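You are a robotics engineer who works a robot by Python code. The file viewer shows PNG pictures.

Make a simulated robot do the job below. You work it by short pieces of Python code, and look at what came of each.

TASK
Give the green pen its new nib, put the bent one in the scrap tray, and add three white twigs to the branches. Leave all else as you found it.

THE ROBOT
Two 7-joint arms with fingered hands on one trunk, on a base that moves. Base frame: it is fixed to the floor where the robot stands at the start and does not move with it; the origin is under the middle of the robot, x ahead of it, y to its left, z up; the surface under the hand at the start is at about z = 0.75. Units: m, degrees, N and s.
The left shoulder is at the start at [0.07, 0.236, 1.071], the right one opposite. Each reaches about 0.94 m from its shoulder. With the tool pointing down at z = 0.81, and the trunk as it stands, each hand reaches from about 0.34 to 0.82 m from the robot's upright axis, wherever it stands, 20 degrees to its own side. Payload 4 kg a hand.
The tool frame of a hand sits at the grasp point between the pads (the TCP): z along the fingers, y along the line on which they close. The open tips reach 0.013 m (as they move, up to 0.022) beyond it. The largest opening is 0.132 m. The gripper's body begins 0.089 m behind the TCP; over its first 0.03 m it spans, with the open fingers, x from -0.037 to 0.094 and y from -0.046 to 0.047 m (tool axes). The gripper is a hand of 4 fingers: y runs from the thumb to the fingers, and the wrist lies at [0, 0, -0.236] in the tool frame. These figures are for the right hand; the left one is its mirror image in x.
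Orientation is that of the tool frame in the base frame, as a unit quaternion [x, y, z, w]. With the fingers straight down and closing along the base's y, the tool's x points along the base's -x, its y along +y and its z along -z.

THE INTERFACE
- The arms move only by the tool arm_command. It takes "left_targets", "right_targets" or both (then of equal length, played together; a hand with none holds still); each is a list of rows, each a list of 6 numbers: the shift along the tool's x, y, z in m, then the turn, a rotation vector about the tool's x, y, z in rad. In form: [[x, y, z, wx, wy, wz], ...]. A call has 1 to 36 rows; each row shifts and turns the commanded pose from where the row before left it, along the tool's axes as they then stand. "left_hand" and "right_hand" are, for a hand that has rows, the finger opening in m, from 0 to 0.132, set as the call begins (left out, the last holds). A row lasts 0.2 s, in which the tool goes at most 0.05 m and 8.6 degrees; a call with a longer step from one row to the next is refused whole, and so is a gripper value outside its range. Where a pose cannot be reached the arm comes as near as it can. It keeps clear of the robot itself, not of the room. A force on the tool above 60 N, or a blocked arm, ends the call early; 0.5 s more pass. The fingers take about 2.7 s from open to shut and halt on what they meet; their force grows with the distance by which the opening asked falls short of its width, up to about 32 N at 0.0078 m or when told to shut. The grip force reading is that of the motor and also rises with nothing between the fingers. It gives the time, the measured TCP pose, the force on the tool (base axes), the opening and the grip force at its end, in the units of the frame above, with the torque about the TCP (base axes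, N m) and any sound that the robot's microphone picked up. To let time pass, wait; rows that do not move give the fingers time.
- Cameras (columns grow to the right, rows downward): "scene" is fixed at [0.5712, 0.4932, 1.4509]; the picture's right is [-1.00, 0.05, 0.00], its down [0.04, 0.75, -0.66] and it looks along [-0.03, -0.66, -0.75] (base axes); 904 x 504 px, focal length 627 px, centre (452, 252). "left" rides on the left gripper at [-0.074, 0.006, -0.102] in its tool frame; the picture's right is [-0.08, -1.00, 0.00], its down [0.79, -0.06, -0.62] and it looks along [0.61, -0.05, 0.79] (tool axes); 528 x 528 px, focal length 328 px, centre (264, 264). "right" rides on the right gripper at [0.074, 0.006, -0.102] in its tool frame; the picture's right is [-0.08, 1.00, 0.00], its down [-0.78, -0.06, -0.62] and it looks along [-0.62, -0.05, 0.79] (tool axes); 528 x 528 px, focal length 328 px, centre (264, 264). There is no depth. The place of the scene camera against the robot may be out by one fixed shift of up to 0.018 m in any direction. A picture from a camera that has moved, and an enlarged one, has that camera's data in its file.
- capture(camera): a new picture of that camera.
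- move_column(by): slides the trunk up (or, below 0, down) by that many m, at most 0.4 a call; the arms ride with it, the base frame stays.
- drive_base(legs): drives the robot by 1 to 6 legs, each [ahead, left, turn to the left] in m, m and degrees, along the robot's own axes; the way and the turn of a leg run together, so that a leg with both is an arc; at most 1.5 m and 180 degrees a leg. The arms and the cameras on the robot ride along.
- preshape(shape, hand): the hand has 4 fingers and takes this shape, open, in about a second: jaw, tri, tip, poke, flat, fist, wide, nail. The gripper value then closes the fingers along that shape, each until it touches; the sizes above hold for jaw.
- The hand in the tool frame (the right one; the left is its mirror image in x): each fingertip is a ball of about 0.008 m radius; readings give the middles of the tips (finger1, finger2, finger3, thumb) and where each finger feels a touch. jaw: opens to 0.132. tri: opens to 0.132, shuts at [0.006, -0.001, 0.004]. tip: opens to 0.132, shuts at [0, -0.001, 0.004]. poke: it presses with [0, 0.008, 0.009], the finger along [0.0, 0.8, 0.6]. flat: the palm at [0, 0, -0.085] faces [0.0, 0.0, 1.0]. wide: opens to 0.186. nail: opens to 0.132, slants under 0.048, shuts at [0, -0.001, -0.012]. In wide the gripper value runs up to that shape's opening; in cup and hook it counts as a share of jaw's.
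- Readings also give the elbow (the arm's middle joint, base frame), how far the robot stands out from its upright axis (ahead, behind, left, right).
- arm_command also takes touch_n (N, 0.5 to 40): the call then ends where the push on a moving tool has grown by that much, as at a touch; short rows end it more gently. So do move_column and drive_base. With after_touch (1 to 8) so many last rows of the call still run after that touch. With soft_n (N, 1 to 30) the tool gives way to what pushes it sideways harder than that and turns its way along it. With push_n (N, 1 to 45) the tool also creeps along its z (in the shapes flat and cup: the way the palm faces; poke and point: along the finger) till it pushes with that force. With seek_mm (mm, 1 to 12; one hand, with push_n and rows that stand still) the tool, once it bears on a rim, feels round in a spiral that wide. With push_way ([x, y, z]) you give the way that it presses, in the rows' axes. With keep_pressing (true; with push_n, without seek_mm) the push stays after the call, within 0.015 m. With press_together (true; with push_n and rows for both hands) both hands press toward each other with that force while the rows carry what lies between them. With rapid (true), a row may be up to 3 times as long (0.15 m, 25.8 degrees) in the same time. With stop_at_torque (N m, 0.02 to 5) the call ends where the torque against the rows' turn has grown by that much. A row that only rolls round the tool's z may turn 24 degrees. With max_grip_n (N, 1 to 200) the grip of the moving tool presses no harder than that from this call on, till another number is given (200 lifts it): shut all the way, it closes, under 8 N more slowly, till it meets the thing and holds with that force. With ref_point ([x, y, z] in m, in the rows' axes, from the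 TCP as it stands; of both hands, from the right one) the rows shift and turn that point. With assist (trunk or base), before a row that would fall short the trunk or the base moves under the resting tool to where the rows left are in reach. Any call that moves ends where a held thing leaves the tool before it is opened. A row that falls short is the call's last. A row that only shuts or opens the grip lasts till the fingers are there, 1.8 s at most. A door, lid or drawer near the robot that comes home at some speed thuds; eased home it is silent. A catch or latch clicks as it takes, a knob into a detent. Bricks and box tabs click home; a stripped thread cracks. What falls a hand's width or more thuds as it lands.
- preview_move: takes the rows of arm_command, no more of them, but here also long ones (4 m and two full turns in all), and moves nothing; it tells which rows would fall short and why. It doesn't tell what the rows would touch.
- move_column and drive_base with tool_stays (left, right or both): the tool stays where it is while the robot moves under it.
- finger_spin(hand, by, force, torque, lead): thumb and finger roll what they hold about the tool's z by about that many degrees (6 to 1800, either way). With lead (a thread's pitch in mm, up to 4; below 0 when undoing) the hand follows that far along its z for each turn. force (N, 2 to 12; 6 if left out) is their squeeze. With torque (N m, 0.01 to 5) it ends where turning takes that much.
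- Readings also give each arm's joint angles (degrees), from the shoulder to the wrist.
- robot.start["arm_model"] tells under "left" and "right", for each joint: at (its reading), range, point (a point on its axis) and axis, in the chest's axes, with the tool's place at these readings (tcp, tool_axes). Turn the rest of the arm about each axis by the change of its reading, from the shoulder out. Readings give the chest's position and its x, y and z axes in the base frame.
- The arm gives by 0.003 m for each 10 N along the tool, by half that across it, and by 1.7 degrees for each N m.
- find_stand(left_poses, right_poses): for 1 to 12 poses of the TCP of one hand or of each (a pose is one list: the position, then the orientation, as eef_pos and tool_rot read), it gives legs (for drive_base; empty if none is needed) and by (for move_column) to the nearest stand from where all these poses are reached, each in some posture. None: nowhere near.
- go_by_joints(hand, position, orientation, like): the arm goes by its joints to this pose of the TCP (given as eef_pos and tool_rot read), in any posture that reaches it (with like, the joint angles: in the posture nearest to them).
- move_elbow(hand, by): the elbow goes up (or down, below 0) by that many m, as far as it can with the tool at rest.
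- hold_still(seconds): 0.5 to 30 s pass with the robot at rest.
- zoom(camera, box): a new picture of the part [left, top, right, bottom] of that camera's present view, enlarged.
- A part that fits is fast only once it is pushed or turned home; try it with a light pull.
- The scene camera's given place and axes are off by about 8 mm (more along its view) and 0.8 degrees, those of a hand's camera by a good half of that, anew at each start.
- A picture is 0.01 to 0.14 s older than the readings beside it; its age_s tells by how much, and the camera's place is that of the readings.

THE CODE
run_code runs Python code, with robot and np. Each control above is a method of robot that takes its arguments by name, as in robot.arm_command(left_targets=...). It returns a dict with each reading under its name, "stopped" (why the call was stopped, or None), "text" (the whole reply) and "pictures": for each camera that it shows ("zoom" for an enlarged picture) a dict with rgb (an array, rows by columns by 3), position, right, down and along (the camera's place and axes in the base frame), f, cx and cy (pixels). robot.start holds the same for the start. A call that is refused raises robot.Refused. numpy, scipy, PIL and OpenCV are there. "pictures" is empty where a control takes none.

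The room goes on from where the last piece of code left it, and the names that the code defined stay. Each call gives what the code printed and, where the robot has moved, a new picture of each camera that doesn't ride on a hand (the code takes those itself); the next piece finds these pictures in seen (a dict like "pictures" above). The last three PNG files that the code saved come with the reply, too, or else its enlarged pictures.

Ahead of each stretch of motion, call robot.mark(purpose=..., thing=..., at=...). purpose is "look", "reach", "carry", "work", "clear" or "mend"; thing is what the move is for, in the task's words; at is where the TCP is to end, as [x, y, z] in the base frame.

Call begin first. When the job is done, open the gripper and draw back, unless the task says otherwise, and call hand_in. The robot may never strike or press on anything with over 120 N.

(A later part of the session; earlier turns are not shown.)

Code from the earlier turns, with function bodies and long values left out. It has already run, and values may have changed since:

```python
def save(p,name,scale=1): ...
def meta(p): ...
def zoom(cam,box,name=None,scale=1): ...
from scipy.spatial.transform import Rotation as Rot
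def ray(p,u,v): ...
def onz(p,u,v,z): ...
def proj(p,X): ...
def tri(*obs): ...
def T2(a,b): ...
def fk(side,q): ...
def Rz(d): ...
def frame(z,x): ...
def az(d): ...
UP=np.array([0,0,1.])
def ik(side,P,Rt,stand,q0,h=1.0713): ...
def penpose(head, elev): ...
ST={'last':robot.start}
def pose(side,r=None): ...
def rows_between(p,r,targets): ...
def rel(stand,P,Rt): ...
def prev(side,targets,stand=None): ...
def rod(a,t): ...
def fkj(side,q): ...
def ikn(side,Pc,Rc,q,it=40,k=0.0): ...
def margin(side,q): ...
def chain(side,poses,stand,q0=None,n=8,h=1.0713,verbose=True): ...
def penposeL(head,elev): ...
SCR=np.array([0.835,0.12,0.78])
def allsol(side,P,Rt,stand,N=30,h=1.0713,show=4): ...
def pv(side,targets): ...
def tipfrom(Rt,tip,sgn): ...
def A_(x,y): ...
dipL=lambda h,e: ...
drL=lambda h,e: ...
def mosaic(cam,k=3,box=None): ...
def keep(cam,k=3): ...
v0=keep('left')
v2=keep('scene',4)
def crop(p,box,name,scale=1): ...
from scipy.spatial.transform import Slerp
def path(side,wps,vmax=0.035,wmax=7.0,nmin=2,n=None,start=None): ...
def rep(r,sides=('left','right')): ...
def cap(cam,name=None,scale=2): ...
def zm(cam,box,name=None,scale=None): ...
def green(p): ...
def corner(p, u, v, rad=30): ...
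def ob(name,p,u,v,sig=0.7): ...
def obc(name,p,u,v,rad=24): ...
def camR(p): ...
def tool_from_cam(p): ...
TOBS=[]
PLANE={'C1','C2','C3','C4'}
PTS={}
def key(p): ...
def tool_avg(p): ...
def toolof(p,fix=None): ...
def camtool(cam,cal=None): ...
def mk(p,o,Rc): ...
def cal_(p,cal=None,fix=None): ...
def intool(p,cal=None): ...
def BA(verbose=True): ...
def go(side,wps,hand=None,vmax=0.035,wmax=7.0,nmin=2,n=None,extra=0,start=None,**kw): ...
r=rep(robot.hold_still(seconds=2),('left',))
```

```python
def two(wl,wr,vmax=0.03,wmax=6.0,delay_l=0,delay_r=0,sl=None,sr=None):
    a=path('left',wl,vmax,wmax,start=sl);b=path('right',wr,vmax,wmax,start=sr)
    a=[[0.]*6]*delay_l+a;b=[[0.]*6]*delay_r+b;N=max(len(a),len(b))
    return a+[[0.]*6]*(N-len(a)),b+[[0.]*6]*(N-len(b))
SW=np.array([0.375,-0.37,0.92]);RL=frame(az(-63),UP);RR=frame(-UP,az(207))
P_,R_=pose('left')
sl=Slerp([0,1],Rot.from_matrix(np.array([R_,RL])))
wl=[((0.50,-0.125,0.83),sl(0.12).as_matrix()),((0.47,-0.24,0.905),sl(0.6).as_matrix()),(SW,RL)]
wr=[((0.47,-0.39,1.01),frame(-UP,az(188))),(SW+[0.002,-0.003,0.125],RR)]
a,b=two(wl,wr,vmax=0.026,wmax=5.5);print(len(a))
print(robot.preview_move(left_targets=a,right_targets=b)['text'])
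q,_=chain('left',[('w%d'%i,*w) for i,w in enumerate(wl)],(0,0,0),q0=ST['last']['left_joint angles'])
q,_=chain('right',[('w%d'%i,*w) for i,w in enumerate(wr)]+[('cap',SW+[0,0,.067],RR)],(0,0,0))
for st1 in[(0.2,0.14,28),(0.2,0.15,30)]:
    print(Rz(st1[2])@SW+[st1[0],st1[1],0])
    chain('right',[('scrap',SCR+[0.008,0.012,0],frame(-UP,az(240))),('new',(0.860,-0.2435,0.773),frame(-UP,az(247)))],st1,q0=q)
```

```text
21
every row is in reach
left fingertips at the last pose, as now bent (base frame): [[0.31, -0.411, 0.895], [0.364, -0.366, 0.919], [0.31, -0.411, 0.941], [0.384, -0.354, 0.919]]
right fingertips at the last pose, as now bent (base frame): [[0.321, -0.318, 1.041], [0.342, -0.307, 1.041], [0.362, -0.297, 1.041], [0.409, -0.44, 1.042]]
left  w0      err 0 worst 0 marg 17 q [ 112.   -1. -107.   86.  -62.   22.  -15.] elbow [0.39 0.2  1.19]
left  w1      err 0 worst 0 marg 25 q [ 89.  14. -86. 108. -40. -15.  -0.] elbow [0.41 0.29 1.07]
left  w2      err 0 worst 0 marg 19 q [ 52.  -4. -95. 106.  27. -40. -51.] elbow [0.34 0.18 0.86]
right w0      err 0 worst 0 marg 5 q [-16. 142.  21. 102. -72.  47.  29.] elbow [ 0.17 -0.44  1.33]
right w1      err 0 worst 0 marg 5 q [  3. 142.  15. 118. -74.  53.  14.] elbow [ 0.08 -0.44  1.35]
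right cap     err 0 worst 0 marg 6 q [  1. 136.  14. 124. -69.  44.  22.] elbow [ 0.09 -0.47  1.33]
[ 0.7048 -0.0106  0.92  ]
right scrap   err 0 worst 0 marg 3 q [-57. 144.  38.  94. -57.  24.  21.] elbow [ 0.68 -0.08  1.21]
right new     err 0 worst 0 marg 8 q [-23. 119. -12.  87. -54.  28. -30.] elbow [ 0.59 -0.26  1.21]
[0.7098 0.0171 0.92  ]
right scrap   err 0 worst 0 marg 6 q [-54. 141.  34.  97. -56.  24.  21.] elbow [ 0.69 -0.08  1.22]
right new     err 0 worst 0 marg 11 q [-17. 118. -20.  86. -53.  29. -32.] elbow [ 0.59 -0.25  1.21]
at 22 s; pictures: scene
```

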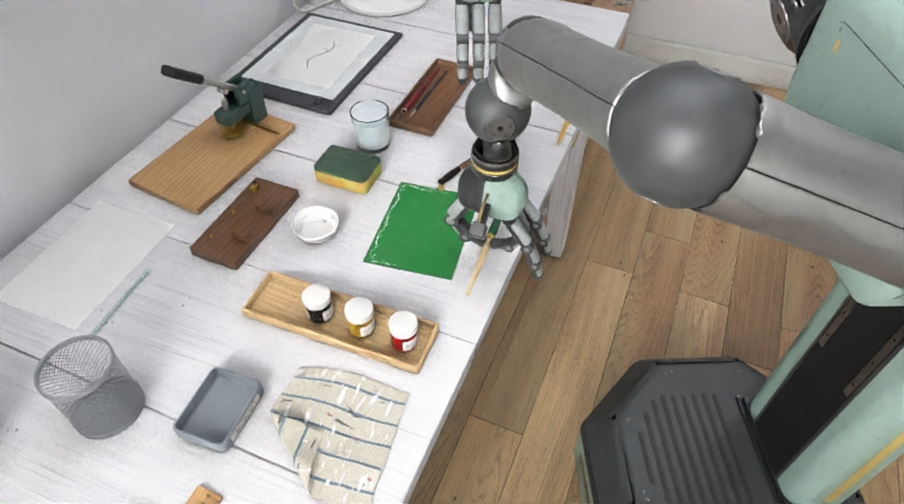

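```python
print('red jar top',tri((cal_(v0),792+110/1.3,402/1.3),(cal_(v2),806*2,646*2)))
robot.mark(purpose='carry',thing='green pen',at=[0.375,-0.37,0.92])
r=rep(robot.arm_command(left_targets=a,right_targets=b,right_hand=0.034))
l9=cap('left','z1.png');r9=cap('right','z2.png')
```

```text
red jar top (array([0.6177, 0.0454, 0.7969]), [0.0005, 0.0005])
t 27.1 stopped: None
  left eef_pos=[0.3773, -0.3721, 0.9194] tool_rot=[0.604, -0.371, 0.603, 0.367] wrist_force=[-0.9, 0.2, -0.4] torque=[0.03, -0.01, 0.01] finger_gap=0.005 finger_force=8.2 joint angles=[70.5, -6.8, -108.6, 106.3, 36.0, -46.0, -34.5]
  right eef_pos=[0.3754, -0.3728, 1.0476] tool_rot=[-0.232, 0.973, 0.0, 0.001] wrist_force=[-0.1, -0.4, 0.3] torque=[0.01, -0.01, 0.0] finger_gap=0.0347 finger_force=0.1 joint angles=[4.5, 140.3, 17.2, 118.5, -76.8, 53.0, 14.4]
   {'left_touch': [None, [0.0029, 0.0029, -0.0036], None, [0.0024, -0.0078, -0.004]], "left joints allow a turn about the tool's z of": [100.0, -130.0], "right joints allow a turn about the tool's z of": [160.0, -180.0], 'robot x, y, heading': [0.0025, -0.0006, -0.1]}
at 27 s; pictures: scene, z1.png, z2.png
```

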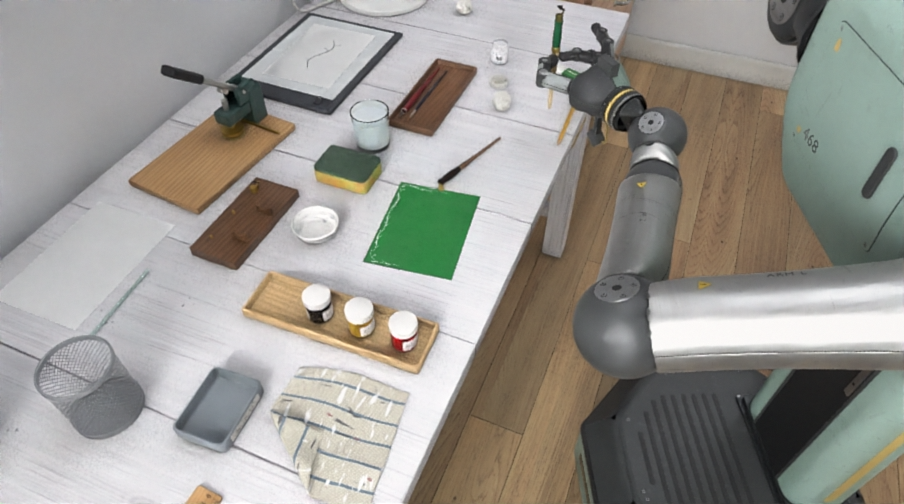

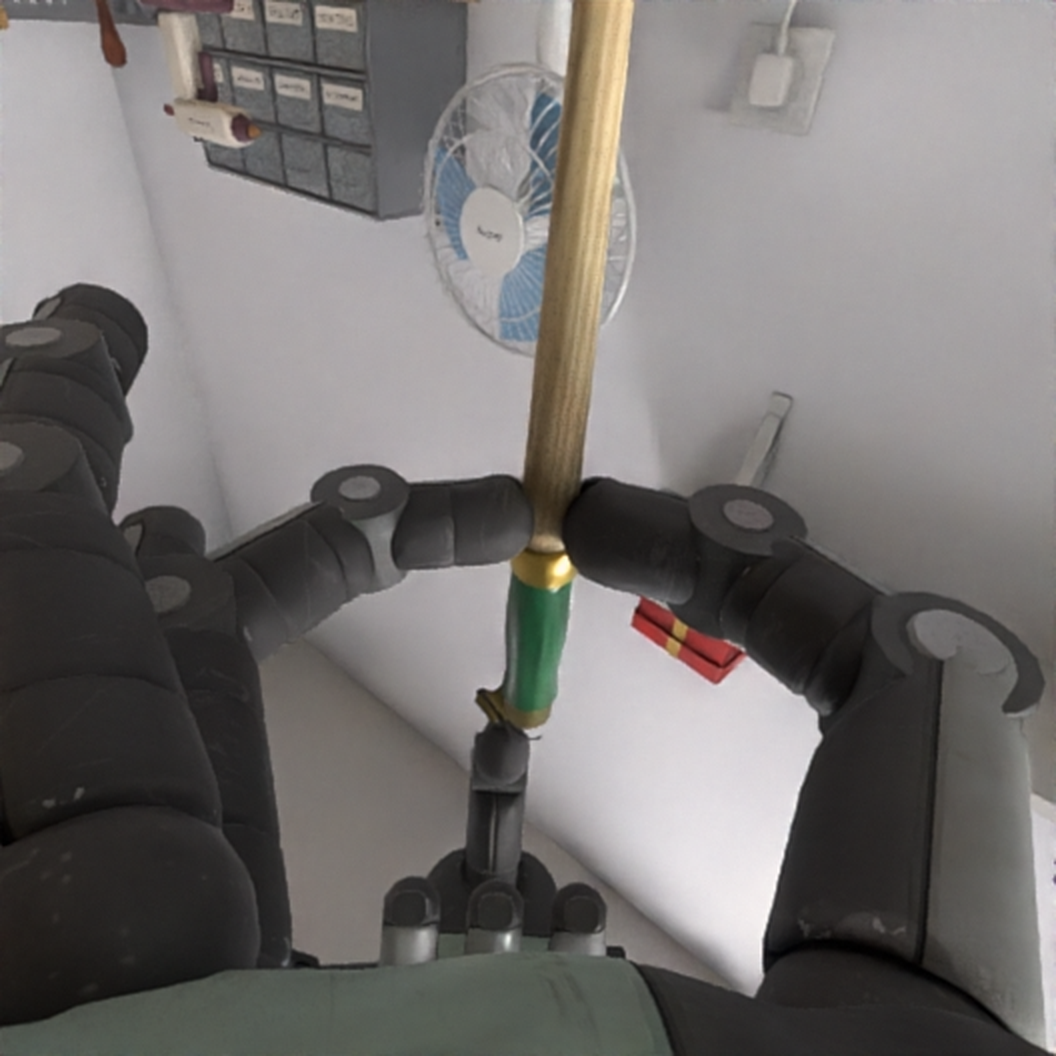

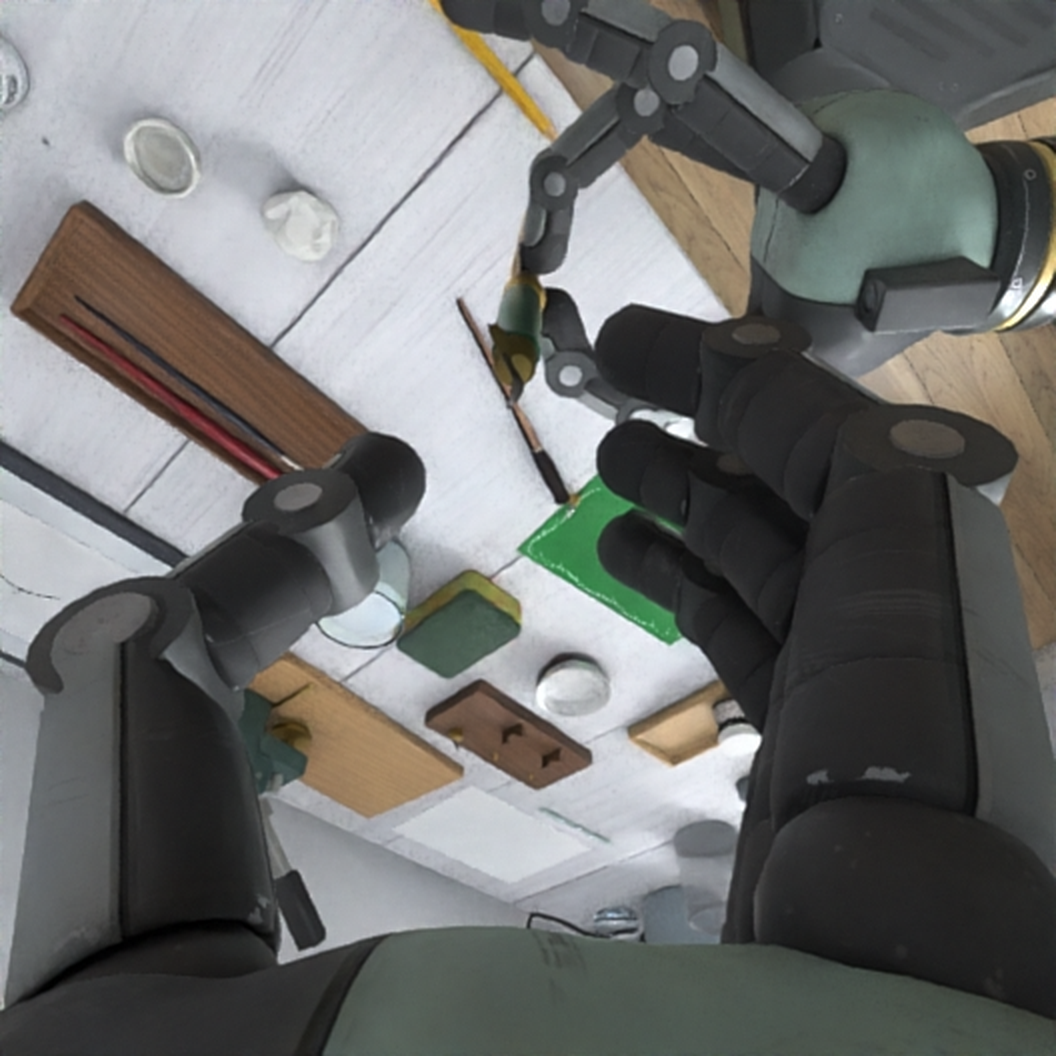

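```python
js=zm('scene',[475,32,525,72],'z1.png')
jr=zm('right',[0,0,110,110],'z2.png')
r9a=zm('right',[200,220,360,380],'z3.png')
```

```text
at 27 s; pictures: z1.png, z2.png, z3.png
```

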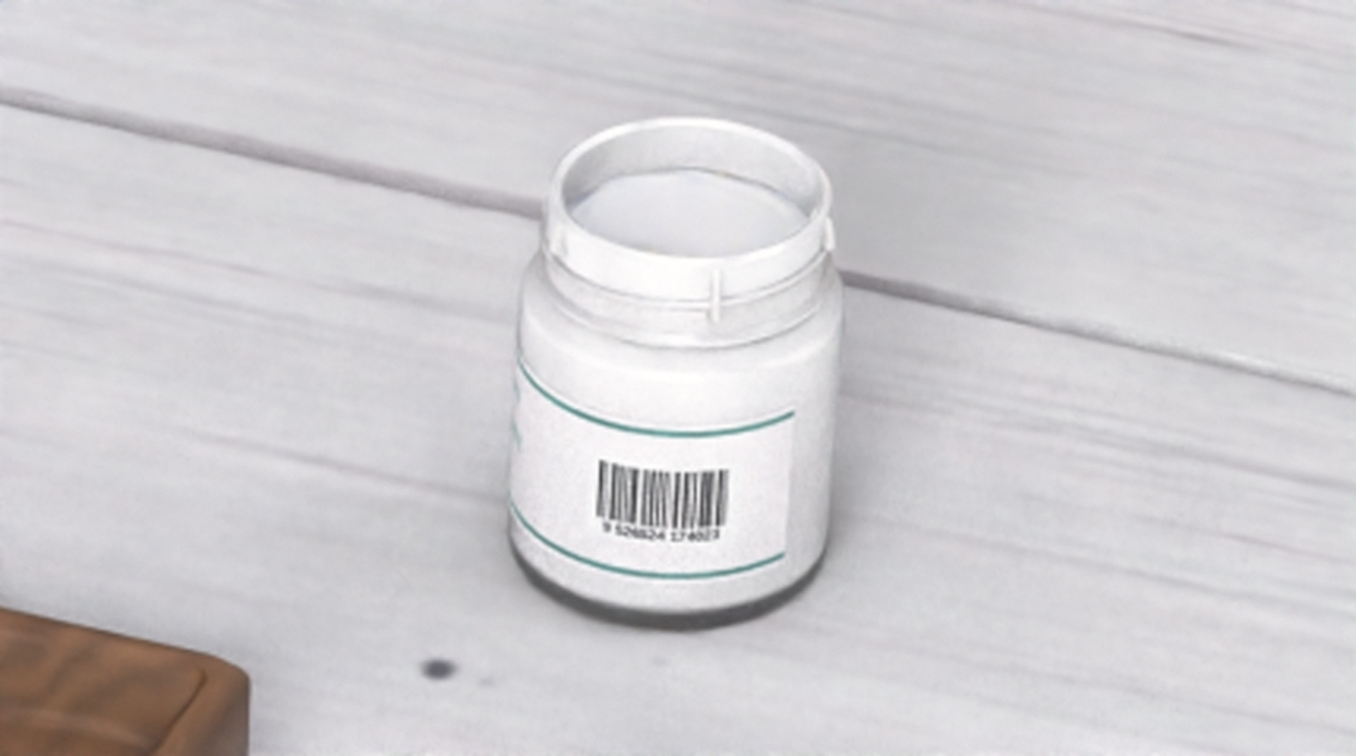

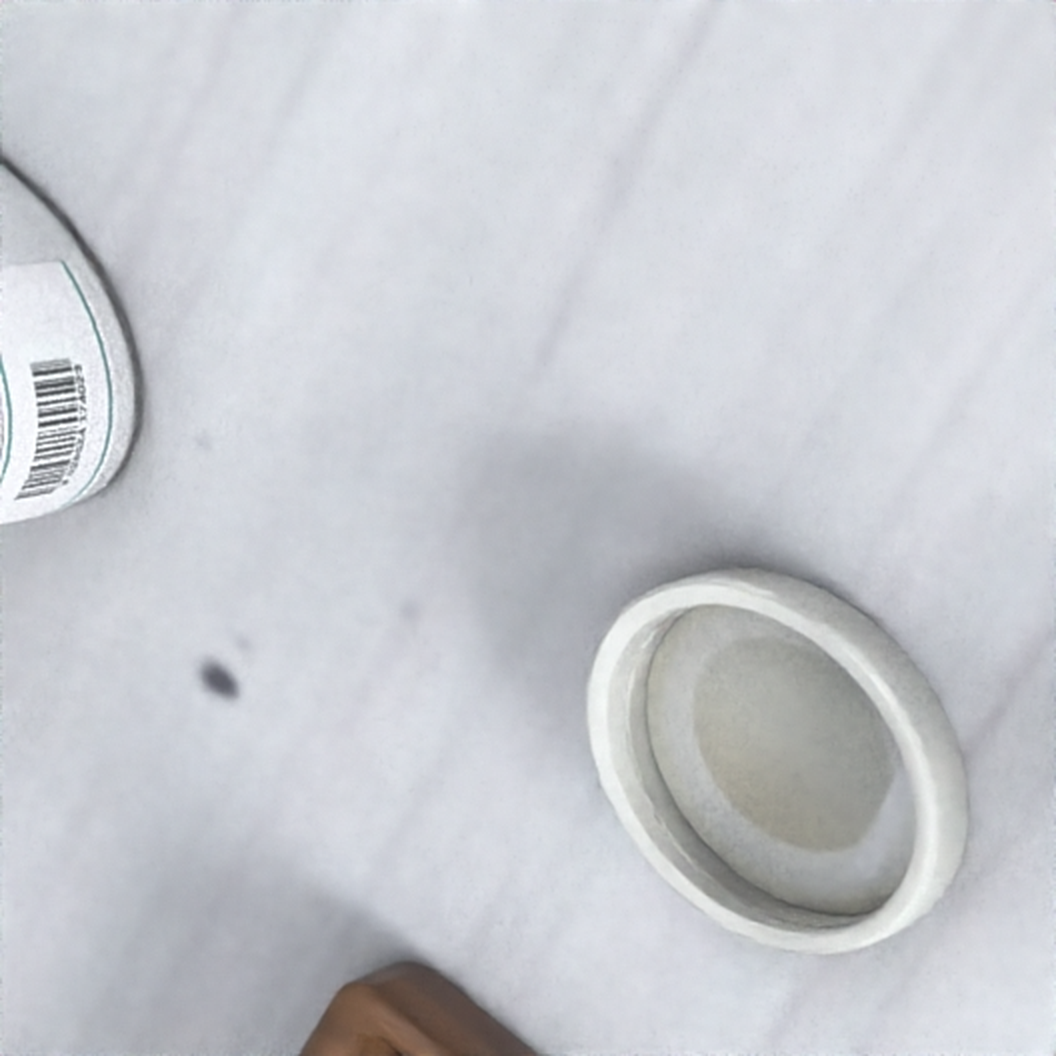

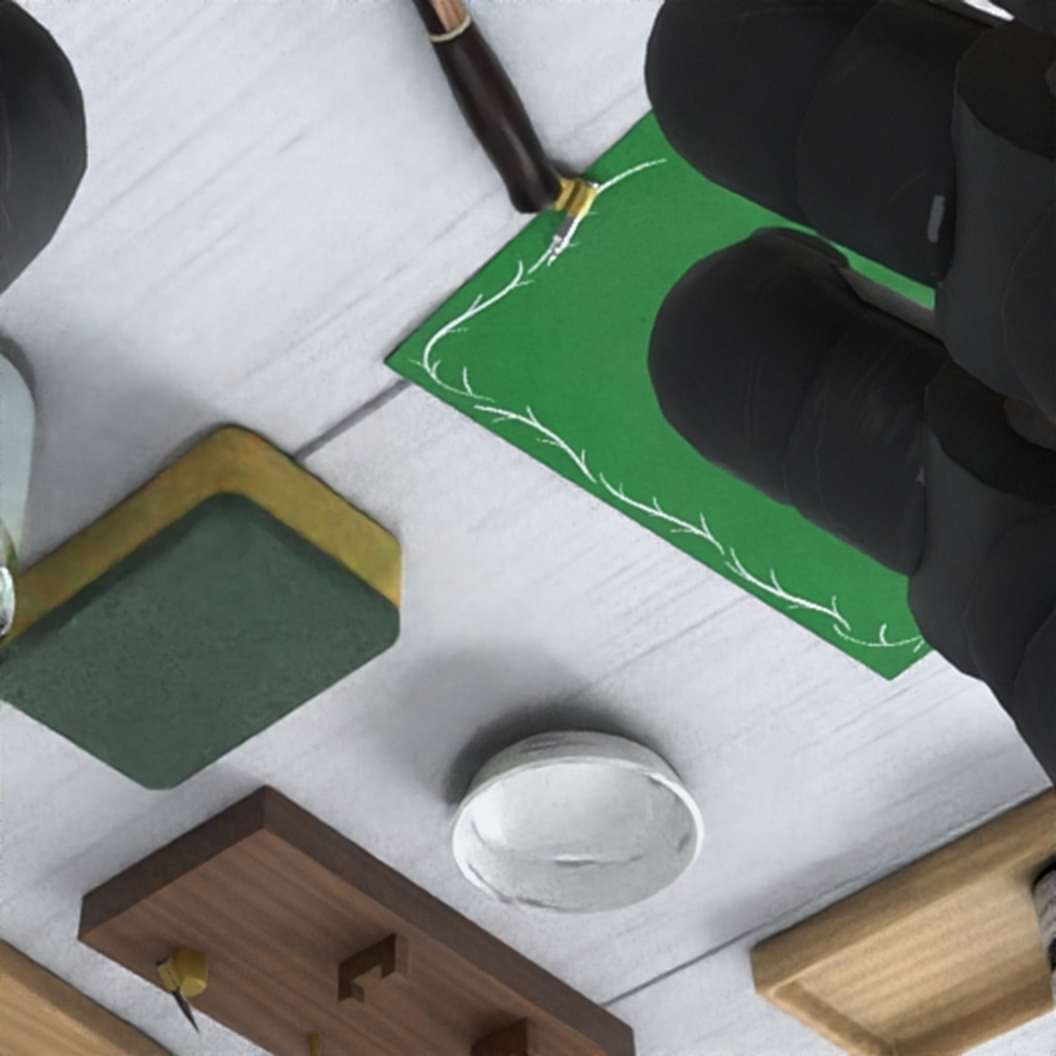

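```python
PLANE.add('spot');ob('spot',js,438/1.5,669/1.5,2);ob('spot',jr,220/2,680/2,1.5)
obc('C4',r9a,386/2,361/2,9);obc('C3',r9a,891/2,680/2,10);ob('ntip',r9a,201/2,1034/2,1);ob('btail',r9,460/2,300/2,1)
print(r['right_fingertips'])
BA();print(PTS['ntop'],PTS['spot'])
robot.mark(purpose='carry',thing='green pen',at=[0.71,0.01,0.92])
r=rep(robot.drive_base(legs=[[0.232,0.092,29]]))
print(r['left_elbow'],r['right_elbow'])
```

```text
C4 right [-1.  1.]
C3 right [-0.3  0.2]
[[0.023, 0.0247, 0.0047], [-0.0004, 0.0254, 0.0048], [-0.0233, 0.0245, 0.005], [-0.0004, -0.0276, 0.0033]]
cost 14.9 n 36 table z 0.7489
left [ 2.7  0.4 -2.3] [ 0.13 -0.4  -0.07]
right [-3.2  1.6 -2. ] [-0.2   0.23 -0.17]
scene [ 4.8 13.2 -2.8] [ 0.45 -0.2  -0.67]
left [-0.2  0.2  0.6] [ 0. -0. -0.]
left [-0.2  0.2  0.1] [0.   0.01 0.01]
left [-0.  -1.3 -0.5] [-0.   -0.02  0.02]
left [-0.1  0.4  0.2] [0.   0.   0.01]
left [ 0.4 -0.  -0.5] [-0.01  0.   -0.03]
right [0.1 0.1 0.2] [-0.   -0.03 -0.05]
right [ 0.  -0.  -0.1] [0.   0.03 0.04]
bad []
tobs [0.1 0.  0.2 0.3 0.2 0.3 0.8 0.3]
[ 0.8598 -0.2423  0.7732] [ 0.4593 -0.6127  0.7489]
t 29.4 stopped: None
  left eef_pos=[0.7107, 0.0111, 0.9179] tool_rot=[0.679, -0.204, 0.676, 0.201] wrist_force=[0.9, 0.3, -0.7] torque=[0.01, 0.03, -0.03] finger_gap=0.005 finger_force=8.1 joint angles=[70.5, -6.8, -108.6, 106.3, 36.0, -46.0, -34.4]
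  right eef_pos=[0.7084, 0.0108, 1.0474] tool_rot=[-0.473, 0.881, 0.002, 0.0] wrist_force=[0.4, 0.3, 0.5] torque=[0.02, 0.0, 0.02] finger_gap=0.0347 finger_force=0.0 joint angles=[4.4, 140.4, 17.3, 118.5, -76.7, 53.0, 14.4]
   {'left_touch': [None, [0.0037, 0.0026, -0.0032], None, [0.0055, -0.008, -0.0037]], 'robot x, y, heading': [0.2018, 0.1511, 29.6]}
[0.4557, 0.4846, 0.9455] [0.4897, -0.2038, 1.3474]
at 29 s; pictures: scene
```

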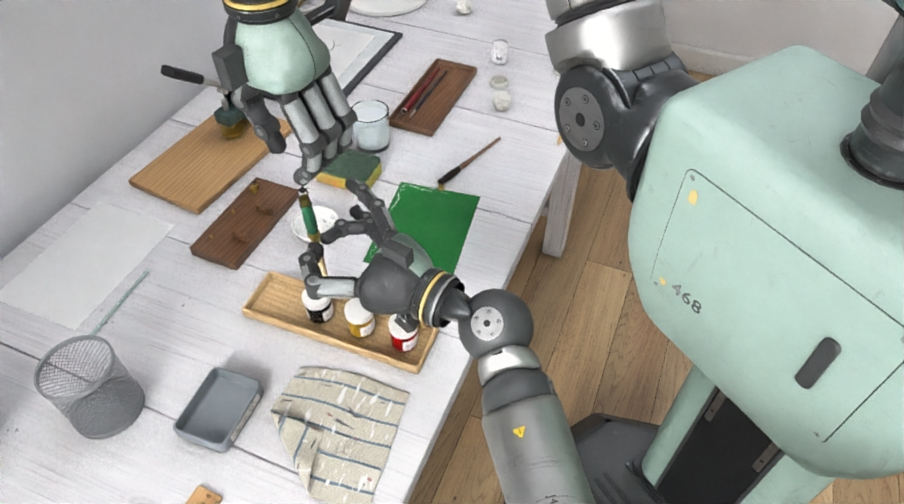

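```python
sa=zm('scene',[250,150,370,290],'z1.png')
la=zm('left',[180,320,330,470],'z2.png')
ra=zm('right',[180,120,350,290],'z3.png')
```

```text
at 29 s; pictures: z1.png, z2.png, z3.png
```

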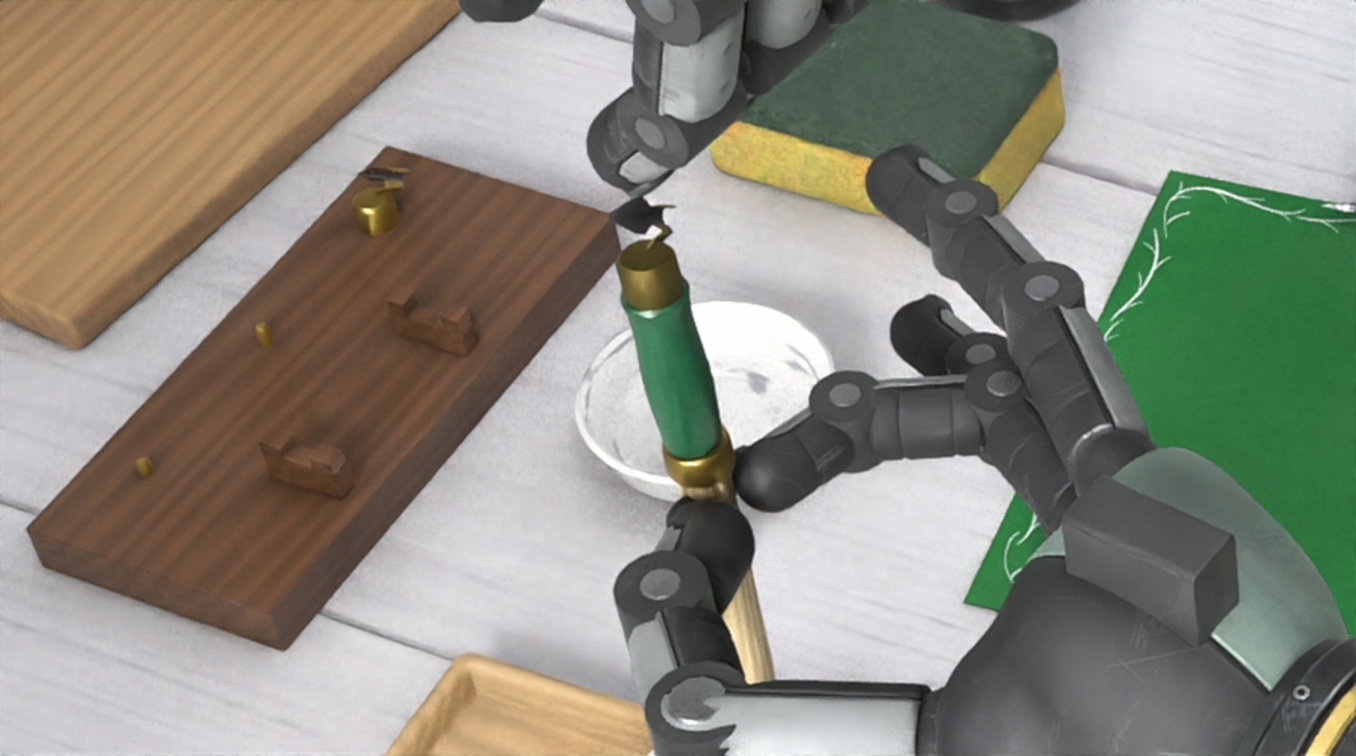

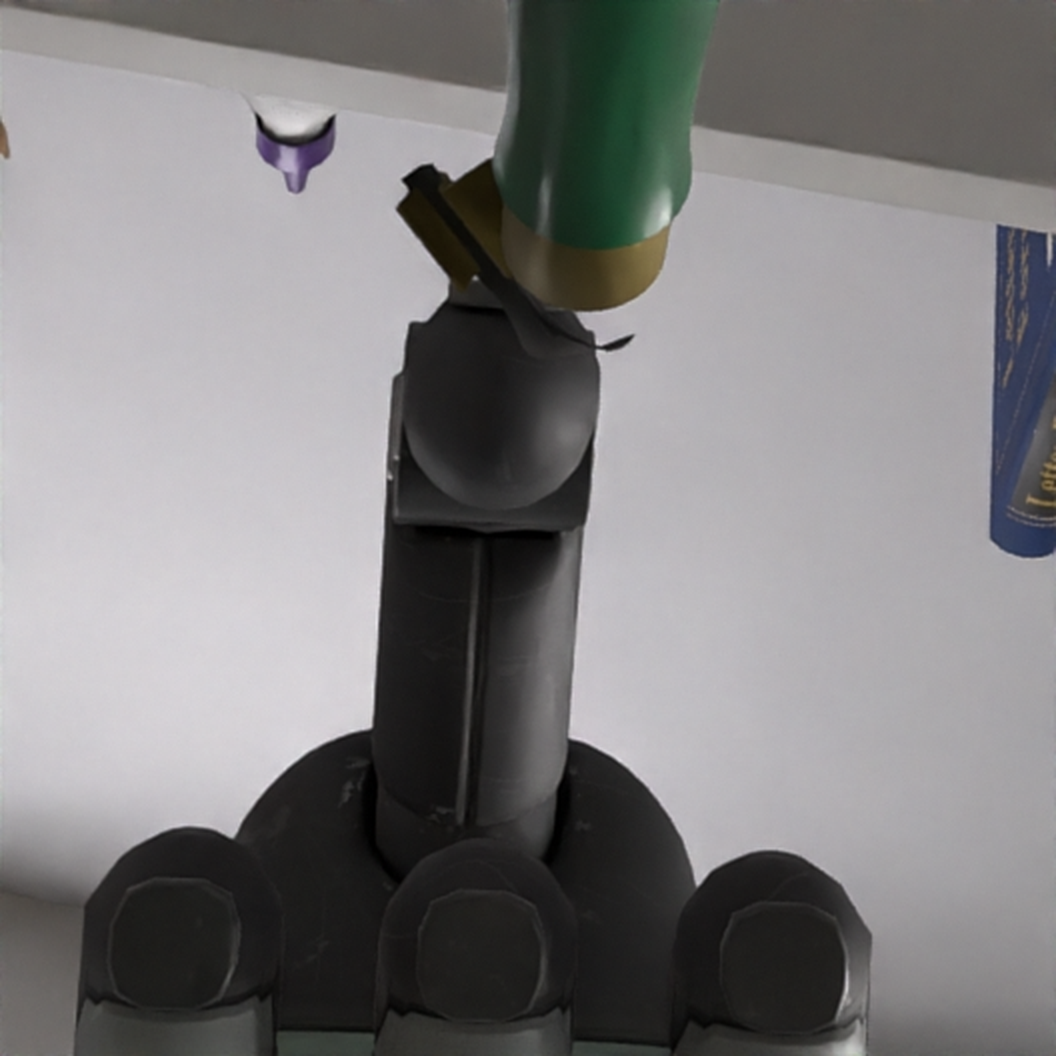

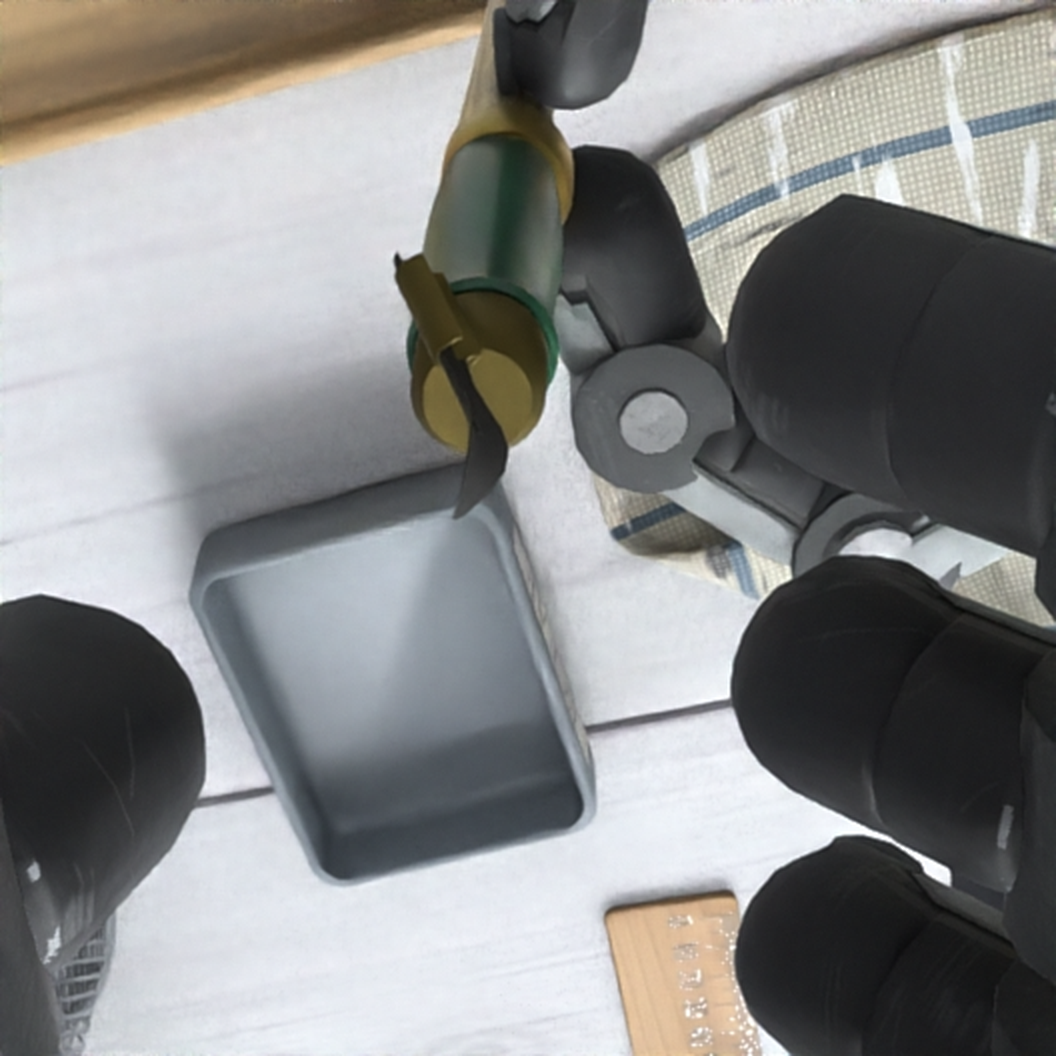

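```python
ob('a_top',sa,647/1.5,256/1.5,1);ob('a_top',ra,477/2,398/2,1.5)
ob('a_tip',sa,608/1.5,213/1.5,1.5);ob('a_tip',la,635/2,335/2,1.5);ob('a_tip',ra,454/2,518/2,1.5)
ob('a_ge',sa,657/1.5,299/1.5,1.5);ob('a_ge',la,592/2,175/2,3);ob('a_ge',ra,483/2,349/2,2)
ob('a_ring',sa,700/1.5,455/1.5,2);ob('a_ring',ra,508/2,176/2,3)
for t,(u,v) in zip([(0.023,0.025,0.005),(0,0.025,0.005),(-0.023,0.025,0.005),(0,-0.0273,0.0034)],[(875,335),(861,690),(853,955),(70,735)]):
    TOBS.append((np.array(t),ra,u/2,v/2,0.0012))
ob('a_thumb',la,502/2,410/2,4)
BA()
PR,RR_=toolof(ra);PL,RL_=toolof(la)
for n in('a_top','a_ge','a_ring','a_tip'):print(n,PTS[n],'R',RR_.T@(PTS[n]-PR)*1000,'L',RL_.T@(PTS[n]-PL)*1000)
print('thumb pred',proj(cal_(la),PR+RR_@np.array([0,-0.0273,0.0034]))*2,'f2',proj(cal_(la),PR+RR_@np.array([0,0.025,0.005]))*2)
for n,a_,b_ in[('nib tail',(418,178),(398,258)),('flange front in',(477,283),(478,352))]:
    X,e=tri((cal_(la),a_[0]/2,a_[1]/2),(cal_(ra),b_[0]/2,b_[1]/2));print(n,e,RR_.T@(X-PTS['a_top'])*1000)
X,e=tri((cal_(sa),761/1.5,680/1.5),(cal_(sa),761/1.5+1e-3,680/1.5)) if 0 else (None,None)
```

```text
cost 21.6 n 47 table z 0.7493
left [ 2.7  0.7 -2.2] [ 0.05 -0.39 -0.09]
right [-3.2  1.7 -2.9] [-0.15  0.25 -0.23]
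scene [ 3.  13.5 -4.6] [ 0.54 -0.28 -0.69]
left [-0.3  0.4  0.6] [-0. -0. -0.]
left [-0.3  0.2  0.2] [0.   0.01 0.01]
left [-0.1 -1.2 -0.5] [-0.   -0.02  0.02]
left [-0.2  0.5  0.2] [-0.    0.    0.01]
left [-0.2  0.   0. ] [0.   0.01 0.01]
left [ 0.2 -0.3 -0.6] [-0.01  0.   -0.04]
right [0.1 0.2 0.2] [-0.   -0.03 -0.05]
right [ 0.1 -0.  -0.3] [0.   0.03 0.04]
right [ 0.8 -0.1  0.2] [ 0. -0.  0.]
bad []
tobs [ 0.3 -0.1  0.3  0.3  0.3  0.2  0.9  0.2  0.7 -0.3  0.8 -0.7  0.6 -0.1 -0.7  0.3]
a_top [0.7119 0.0136 0.9865] R [-4.9287 -1.6928 61.011 ] L [68.2184 -2.4043 -1.6709]
a_ge [0.7114 0.0141 0.9759] R [-5.0912 -1.1036 71.6065] L [57.6216 -2.5514 -2.2396]
a_ring [0.7099 0.0151 0.9309] R [ -5.0814   0.5627 116.6073] L [12.6178 -2.4728 -3.8215]
a_tip [0.7165 0.0162 0.9995] R [-9.6485 -4.1336 48.0155] L [81.2107 -7.1367  0.7631]
thumb pred [492.198  398.9889] f2 [468.9529 981.5403]
nib tail [0.0001, 0.0001] [12.4268 -5.5783  0.9087]
flange front in [0.0009, 0.0009] [ 6.8585  0.2308 -4.3128]
at 29 s; pictures: none, as the robot has not moved
```

```python
ax=PTS['a_top']-PTS['a_ring'];ax/=np.linalg.norm(ax)
Rg=frame(-ax,RR_[:,0]);Pg=PTS['a_top']-Rg@np.array([0,-0.0012,-0.0007])
robot.mark(purpose='reach',thing='bent nib',at=list(map(float,Pg)))
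r=go('right',[(Pg+ax*0.03,Rg),(Pg,Rg)],hand=0.024,vmax=0.014,start=(PR,RR_))
sb=zm('scene',[265,160,345,250],'z1.png')
lb=zm('left',[200,300,330,430],'z2.png')
rb=zm('right',[190,160,330,300],'z3.png')
```

```text
t 31.1 stopped: None
  right eef_pos=[0.7117, 0.0108, 0.9861] tool_rot=[-0.472, 0.882, 0.02, -0.008] wrist_force=[0.4, 0.4, 0.3] torque=[-0.02, 0.0, 0.01] finger_gap=0.0247 finger_force=0.0 joint angles=[0.7, 133.7, 15.5, 123.2, -71.9, 45.6, 20.1]
   {'left_touch': [None, [0.0038, 0.0031, -0.004], None, [0.0052, -0.0084, -0.0049]], "right joints allow a turn about the tool's z of": [150.0, -190.0], 'robot x, y, heading': [0.2018, 0.151, 29.5]}
at 31 s; pictures: scene, z1.png, z2.png, z3.png
```

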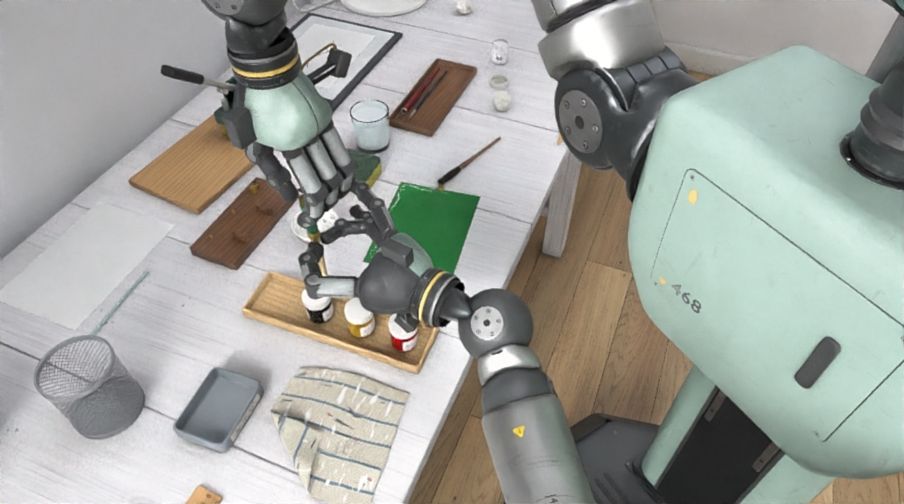

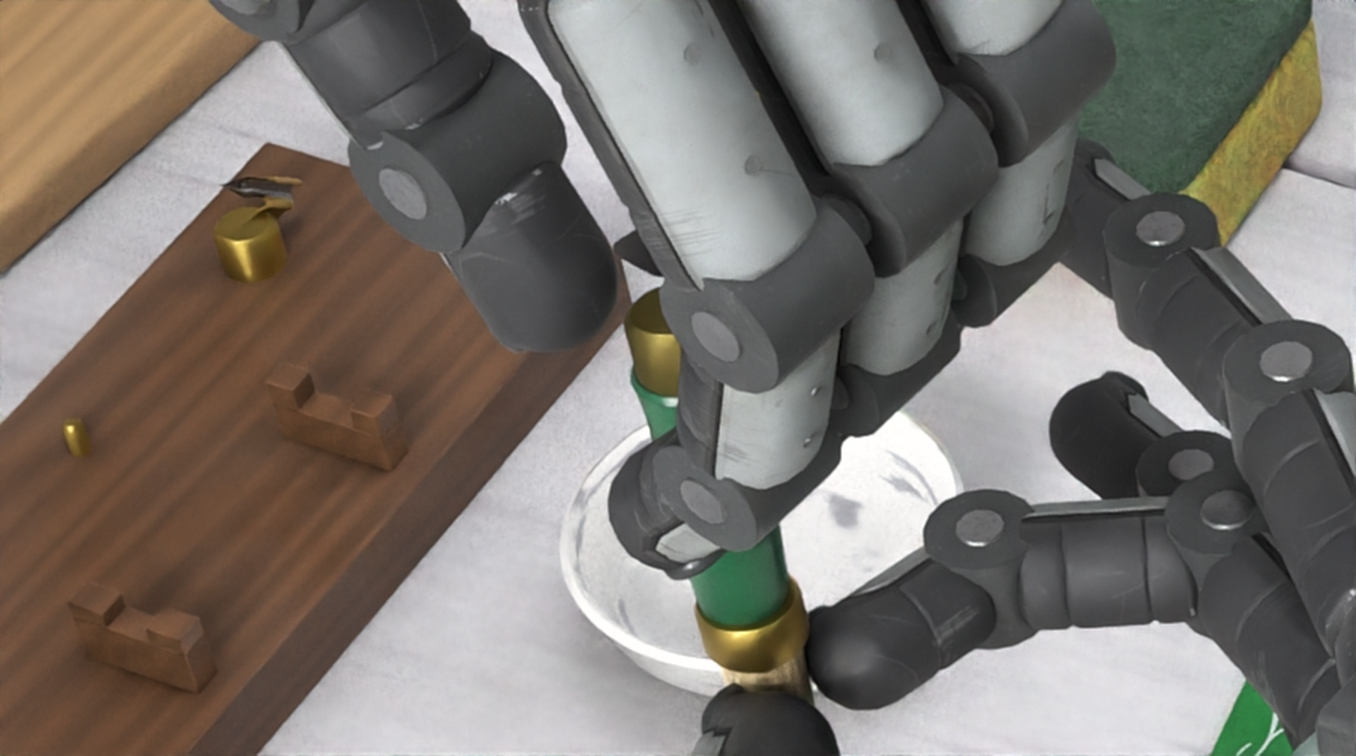

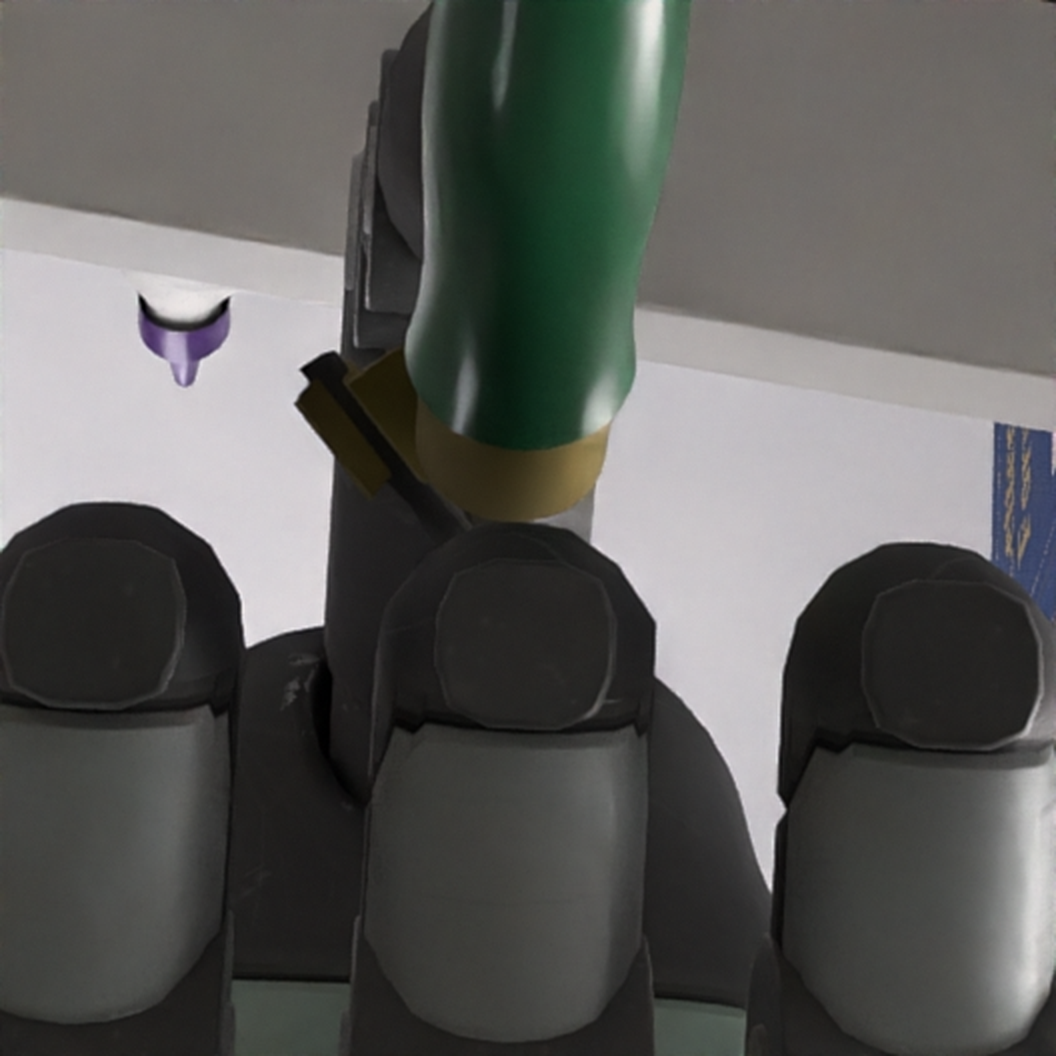

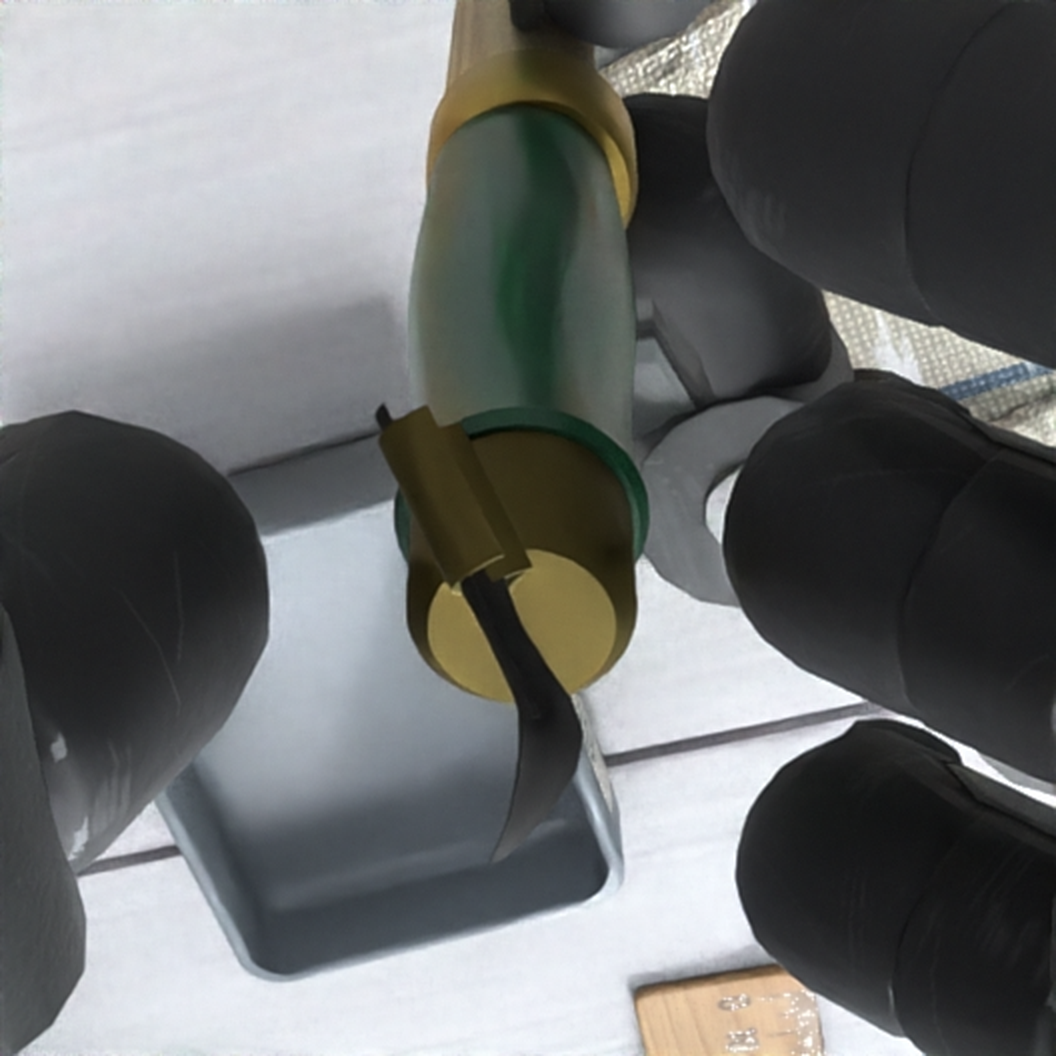

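```python
ob('b_top',rb,521/2,626/2,1.5);ob('b_tip',rb,493/2,862/2,1.5);ob('b_tip',sb,615/1.5,245/1.5,2)
r=rep(robot.arm_command(right_targets=[[0,0.0013,0,0,0,0]]+[[0]*6]*7,right_hand=0.0,max_grip_n=10))
print(r['right_fingertips'])
lc=zm('left',[200,250,340,390],'z2.png')
rc=zm('right',[190,160,330,300],'z3.png')
```

```text
t 33.1 stopped: None
  left eef_pos=[0.7096, 0.0098, 0.9204] tool_rot=[0.678, -0.205, 0.676, 0.202] wrist_force=[0.8, 0.1, -0.7] torque=[-0.02, 0.0, -0.03] finger_gap=0.005 finger_force=8.2 joint angles=[70.6, -6.8, -108.6, 106.3, 35.9, -46.0, -34.4]
  right eef_pos=[0.7107, 0.0143, 0.9845] tool_rot=[-0.472, 0.882, 0.02, -0.008] wrist_force=[-0.7, -0.2, -0.1] torque=[0.01, 0.05, 0.01] finger_gap=0.0038 finger_force=10.0 joint angles=[0.6, 133.7, 15.8, 123.4, -71.8, 45.6, 20.5]
   {'left_mean force': [-0.1, 0.07, -0.36], 'left_touch': [None, [0.0033, 0.0032, -0.0041], None, [0.006, -0.0078, -0.0045]], 'right_mean force': [-0.12, 0.33, 0.17], 'right_touch': [None, [0.0007, 0.0103, 0.0076], None, [0.0002, -0.0027, 0.0029]], "right joints allow a turn about the tool's z of": [150.0, -190.0], 'robot x, y, heading': [0.2018, 0.1511, 29.5]}
[[0.0236, 0.0035, 0.0025], [-0.0006, 0.015, 0.005], [-0.023, 0.0028, 0.003], [0.0004, -0.0087, 0.002]]
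at 33 s; pictures: scene, z2.png, z3.png
```

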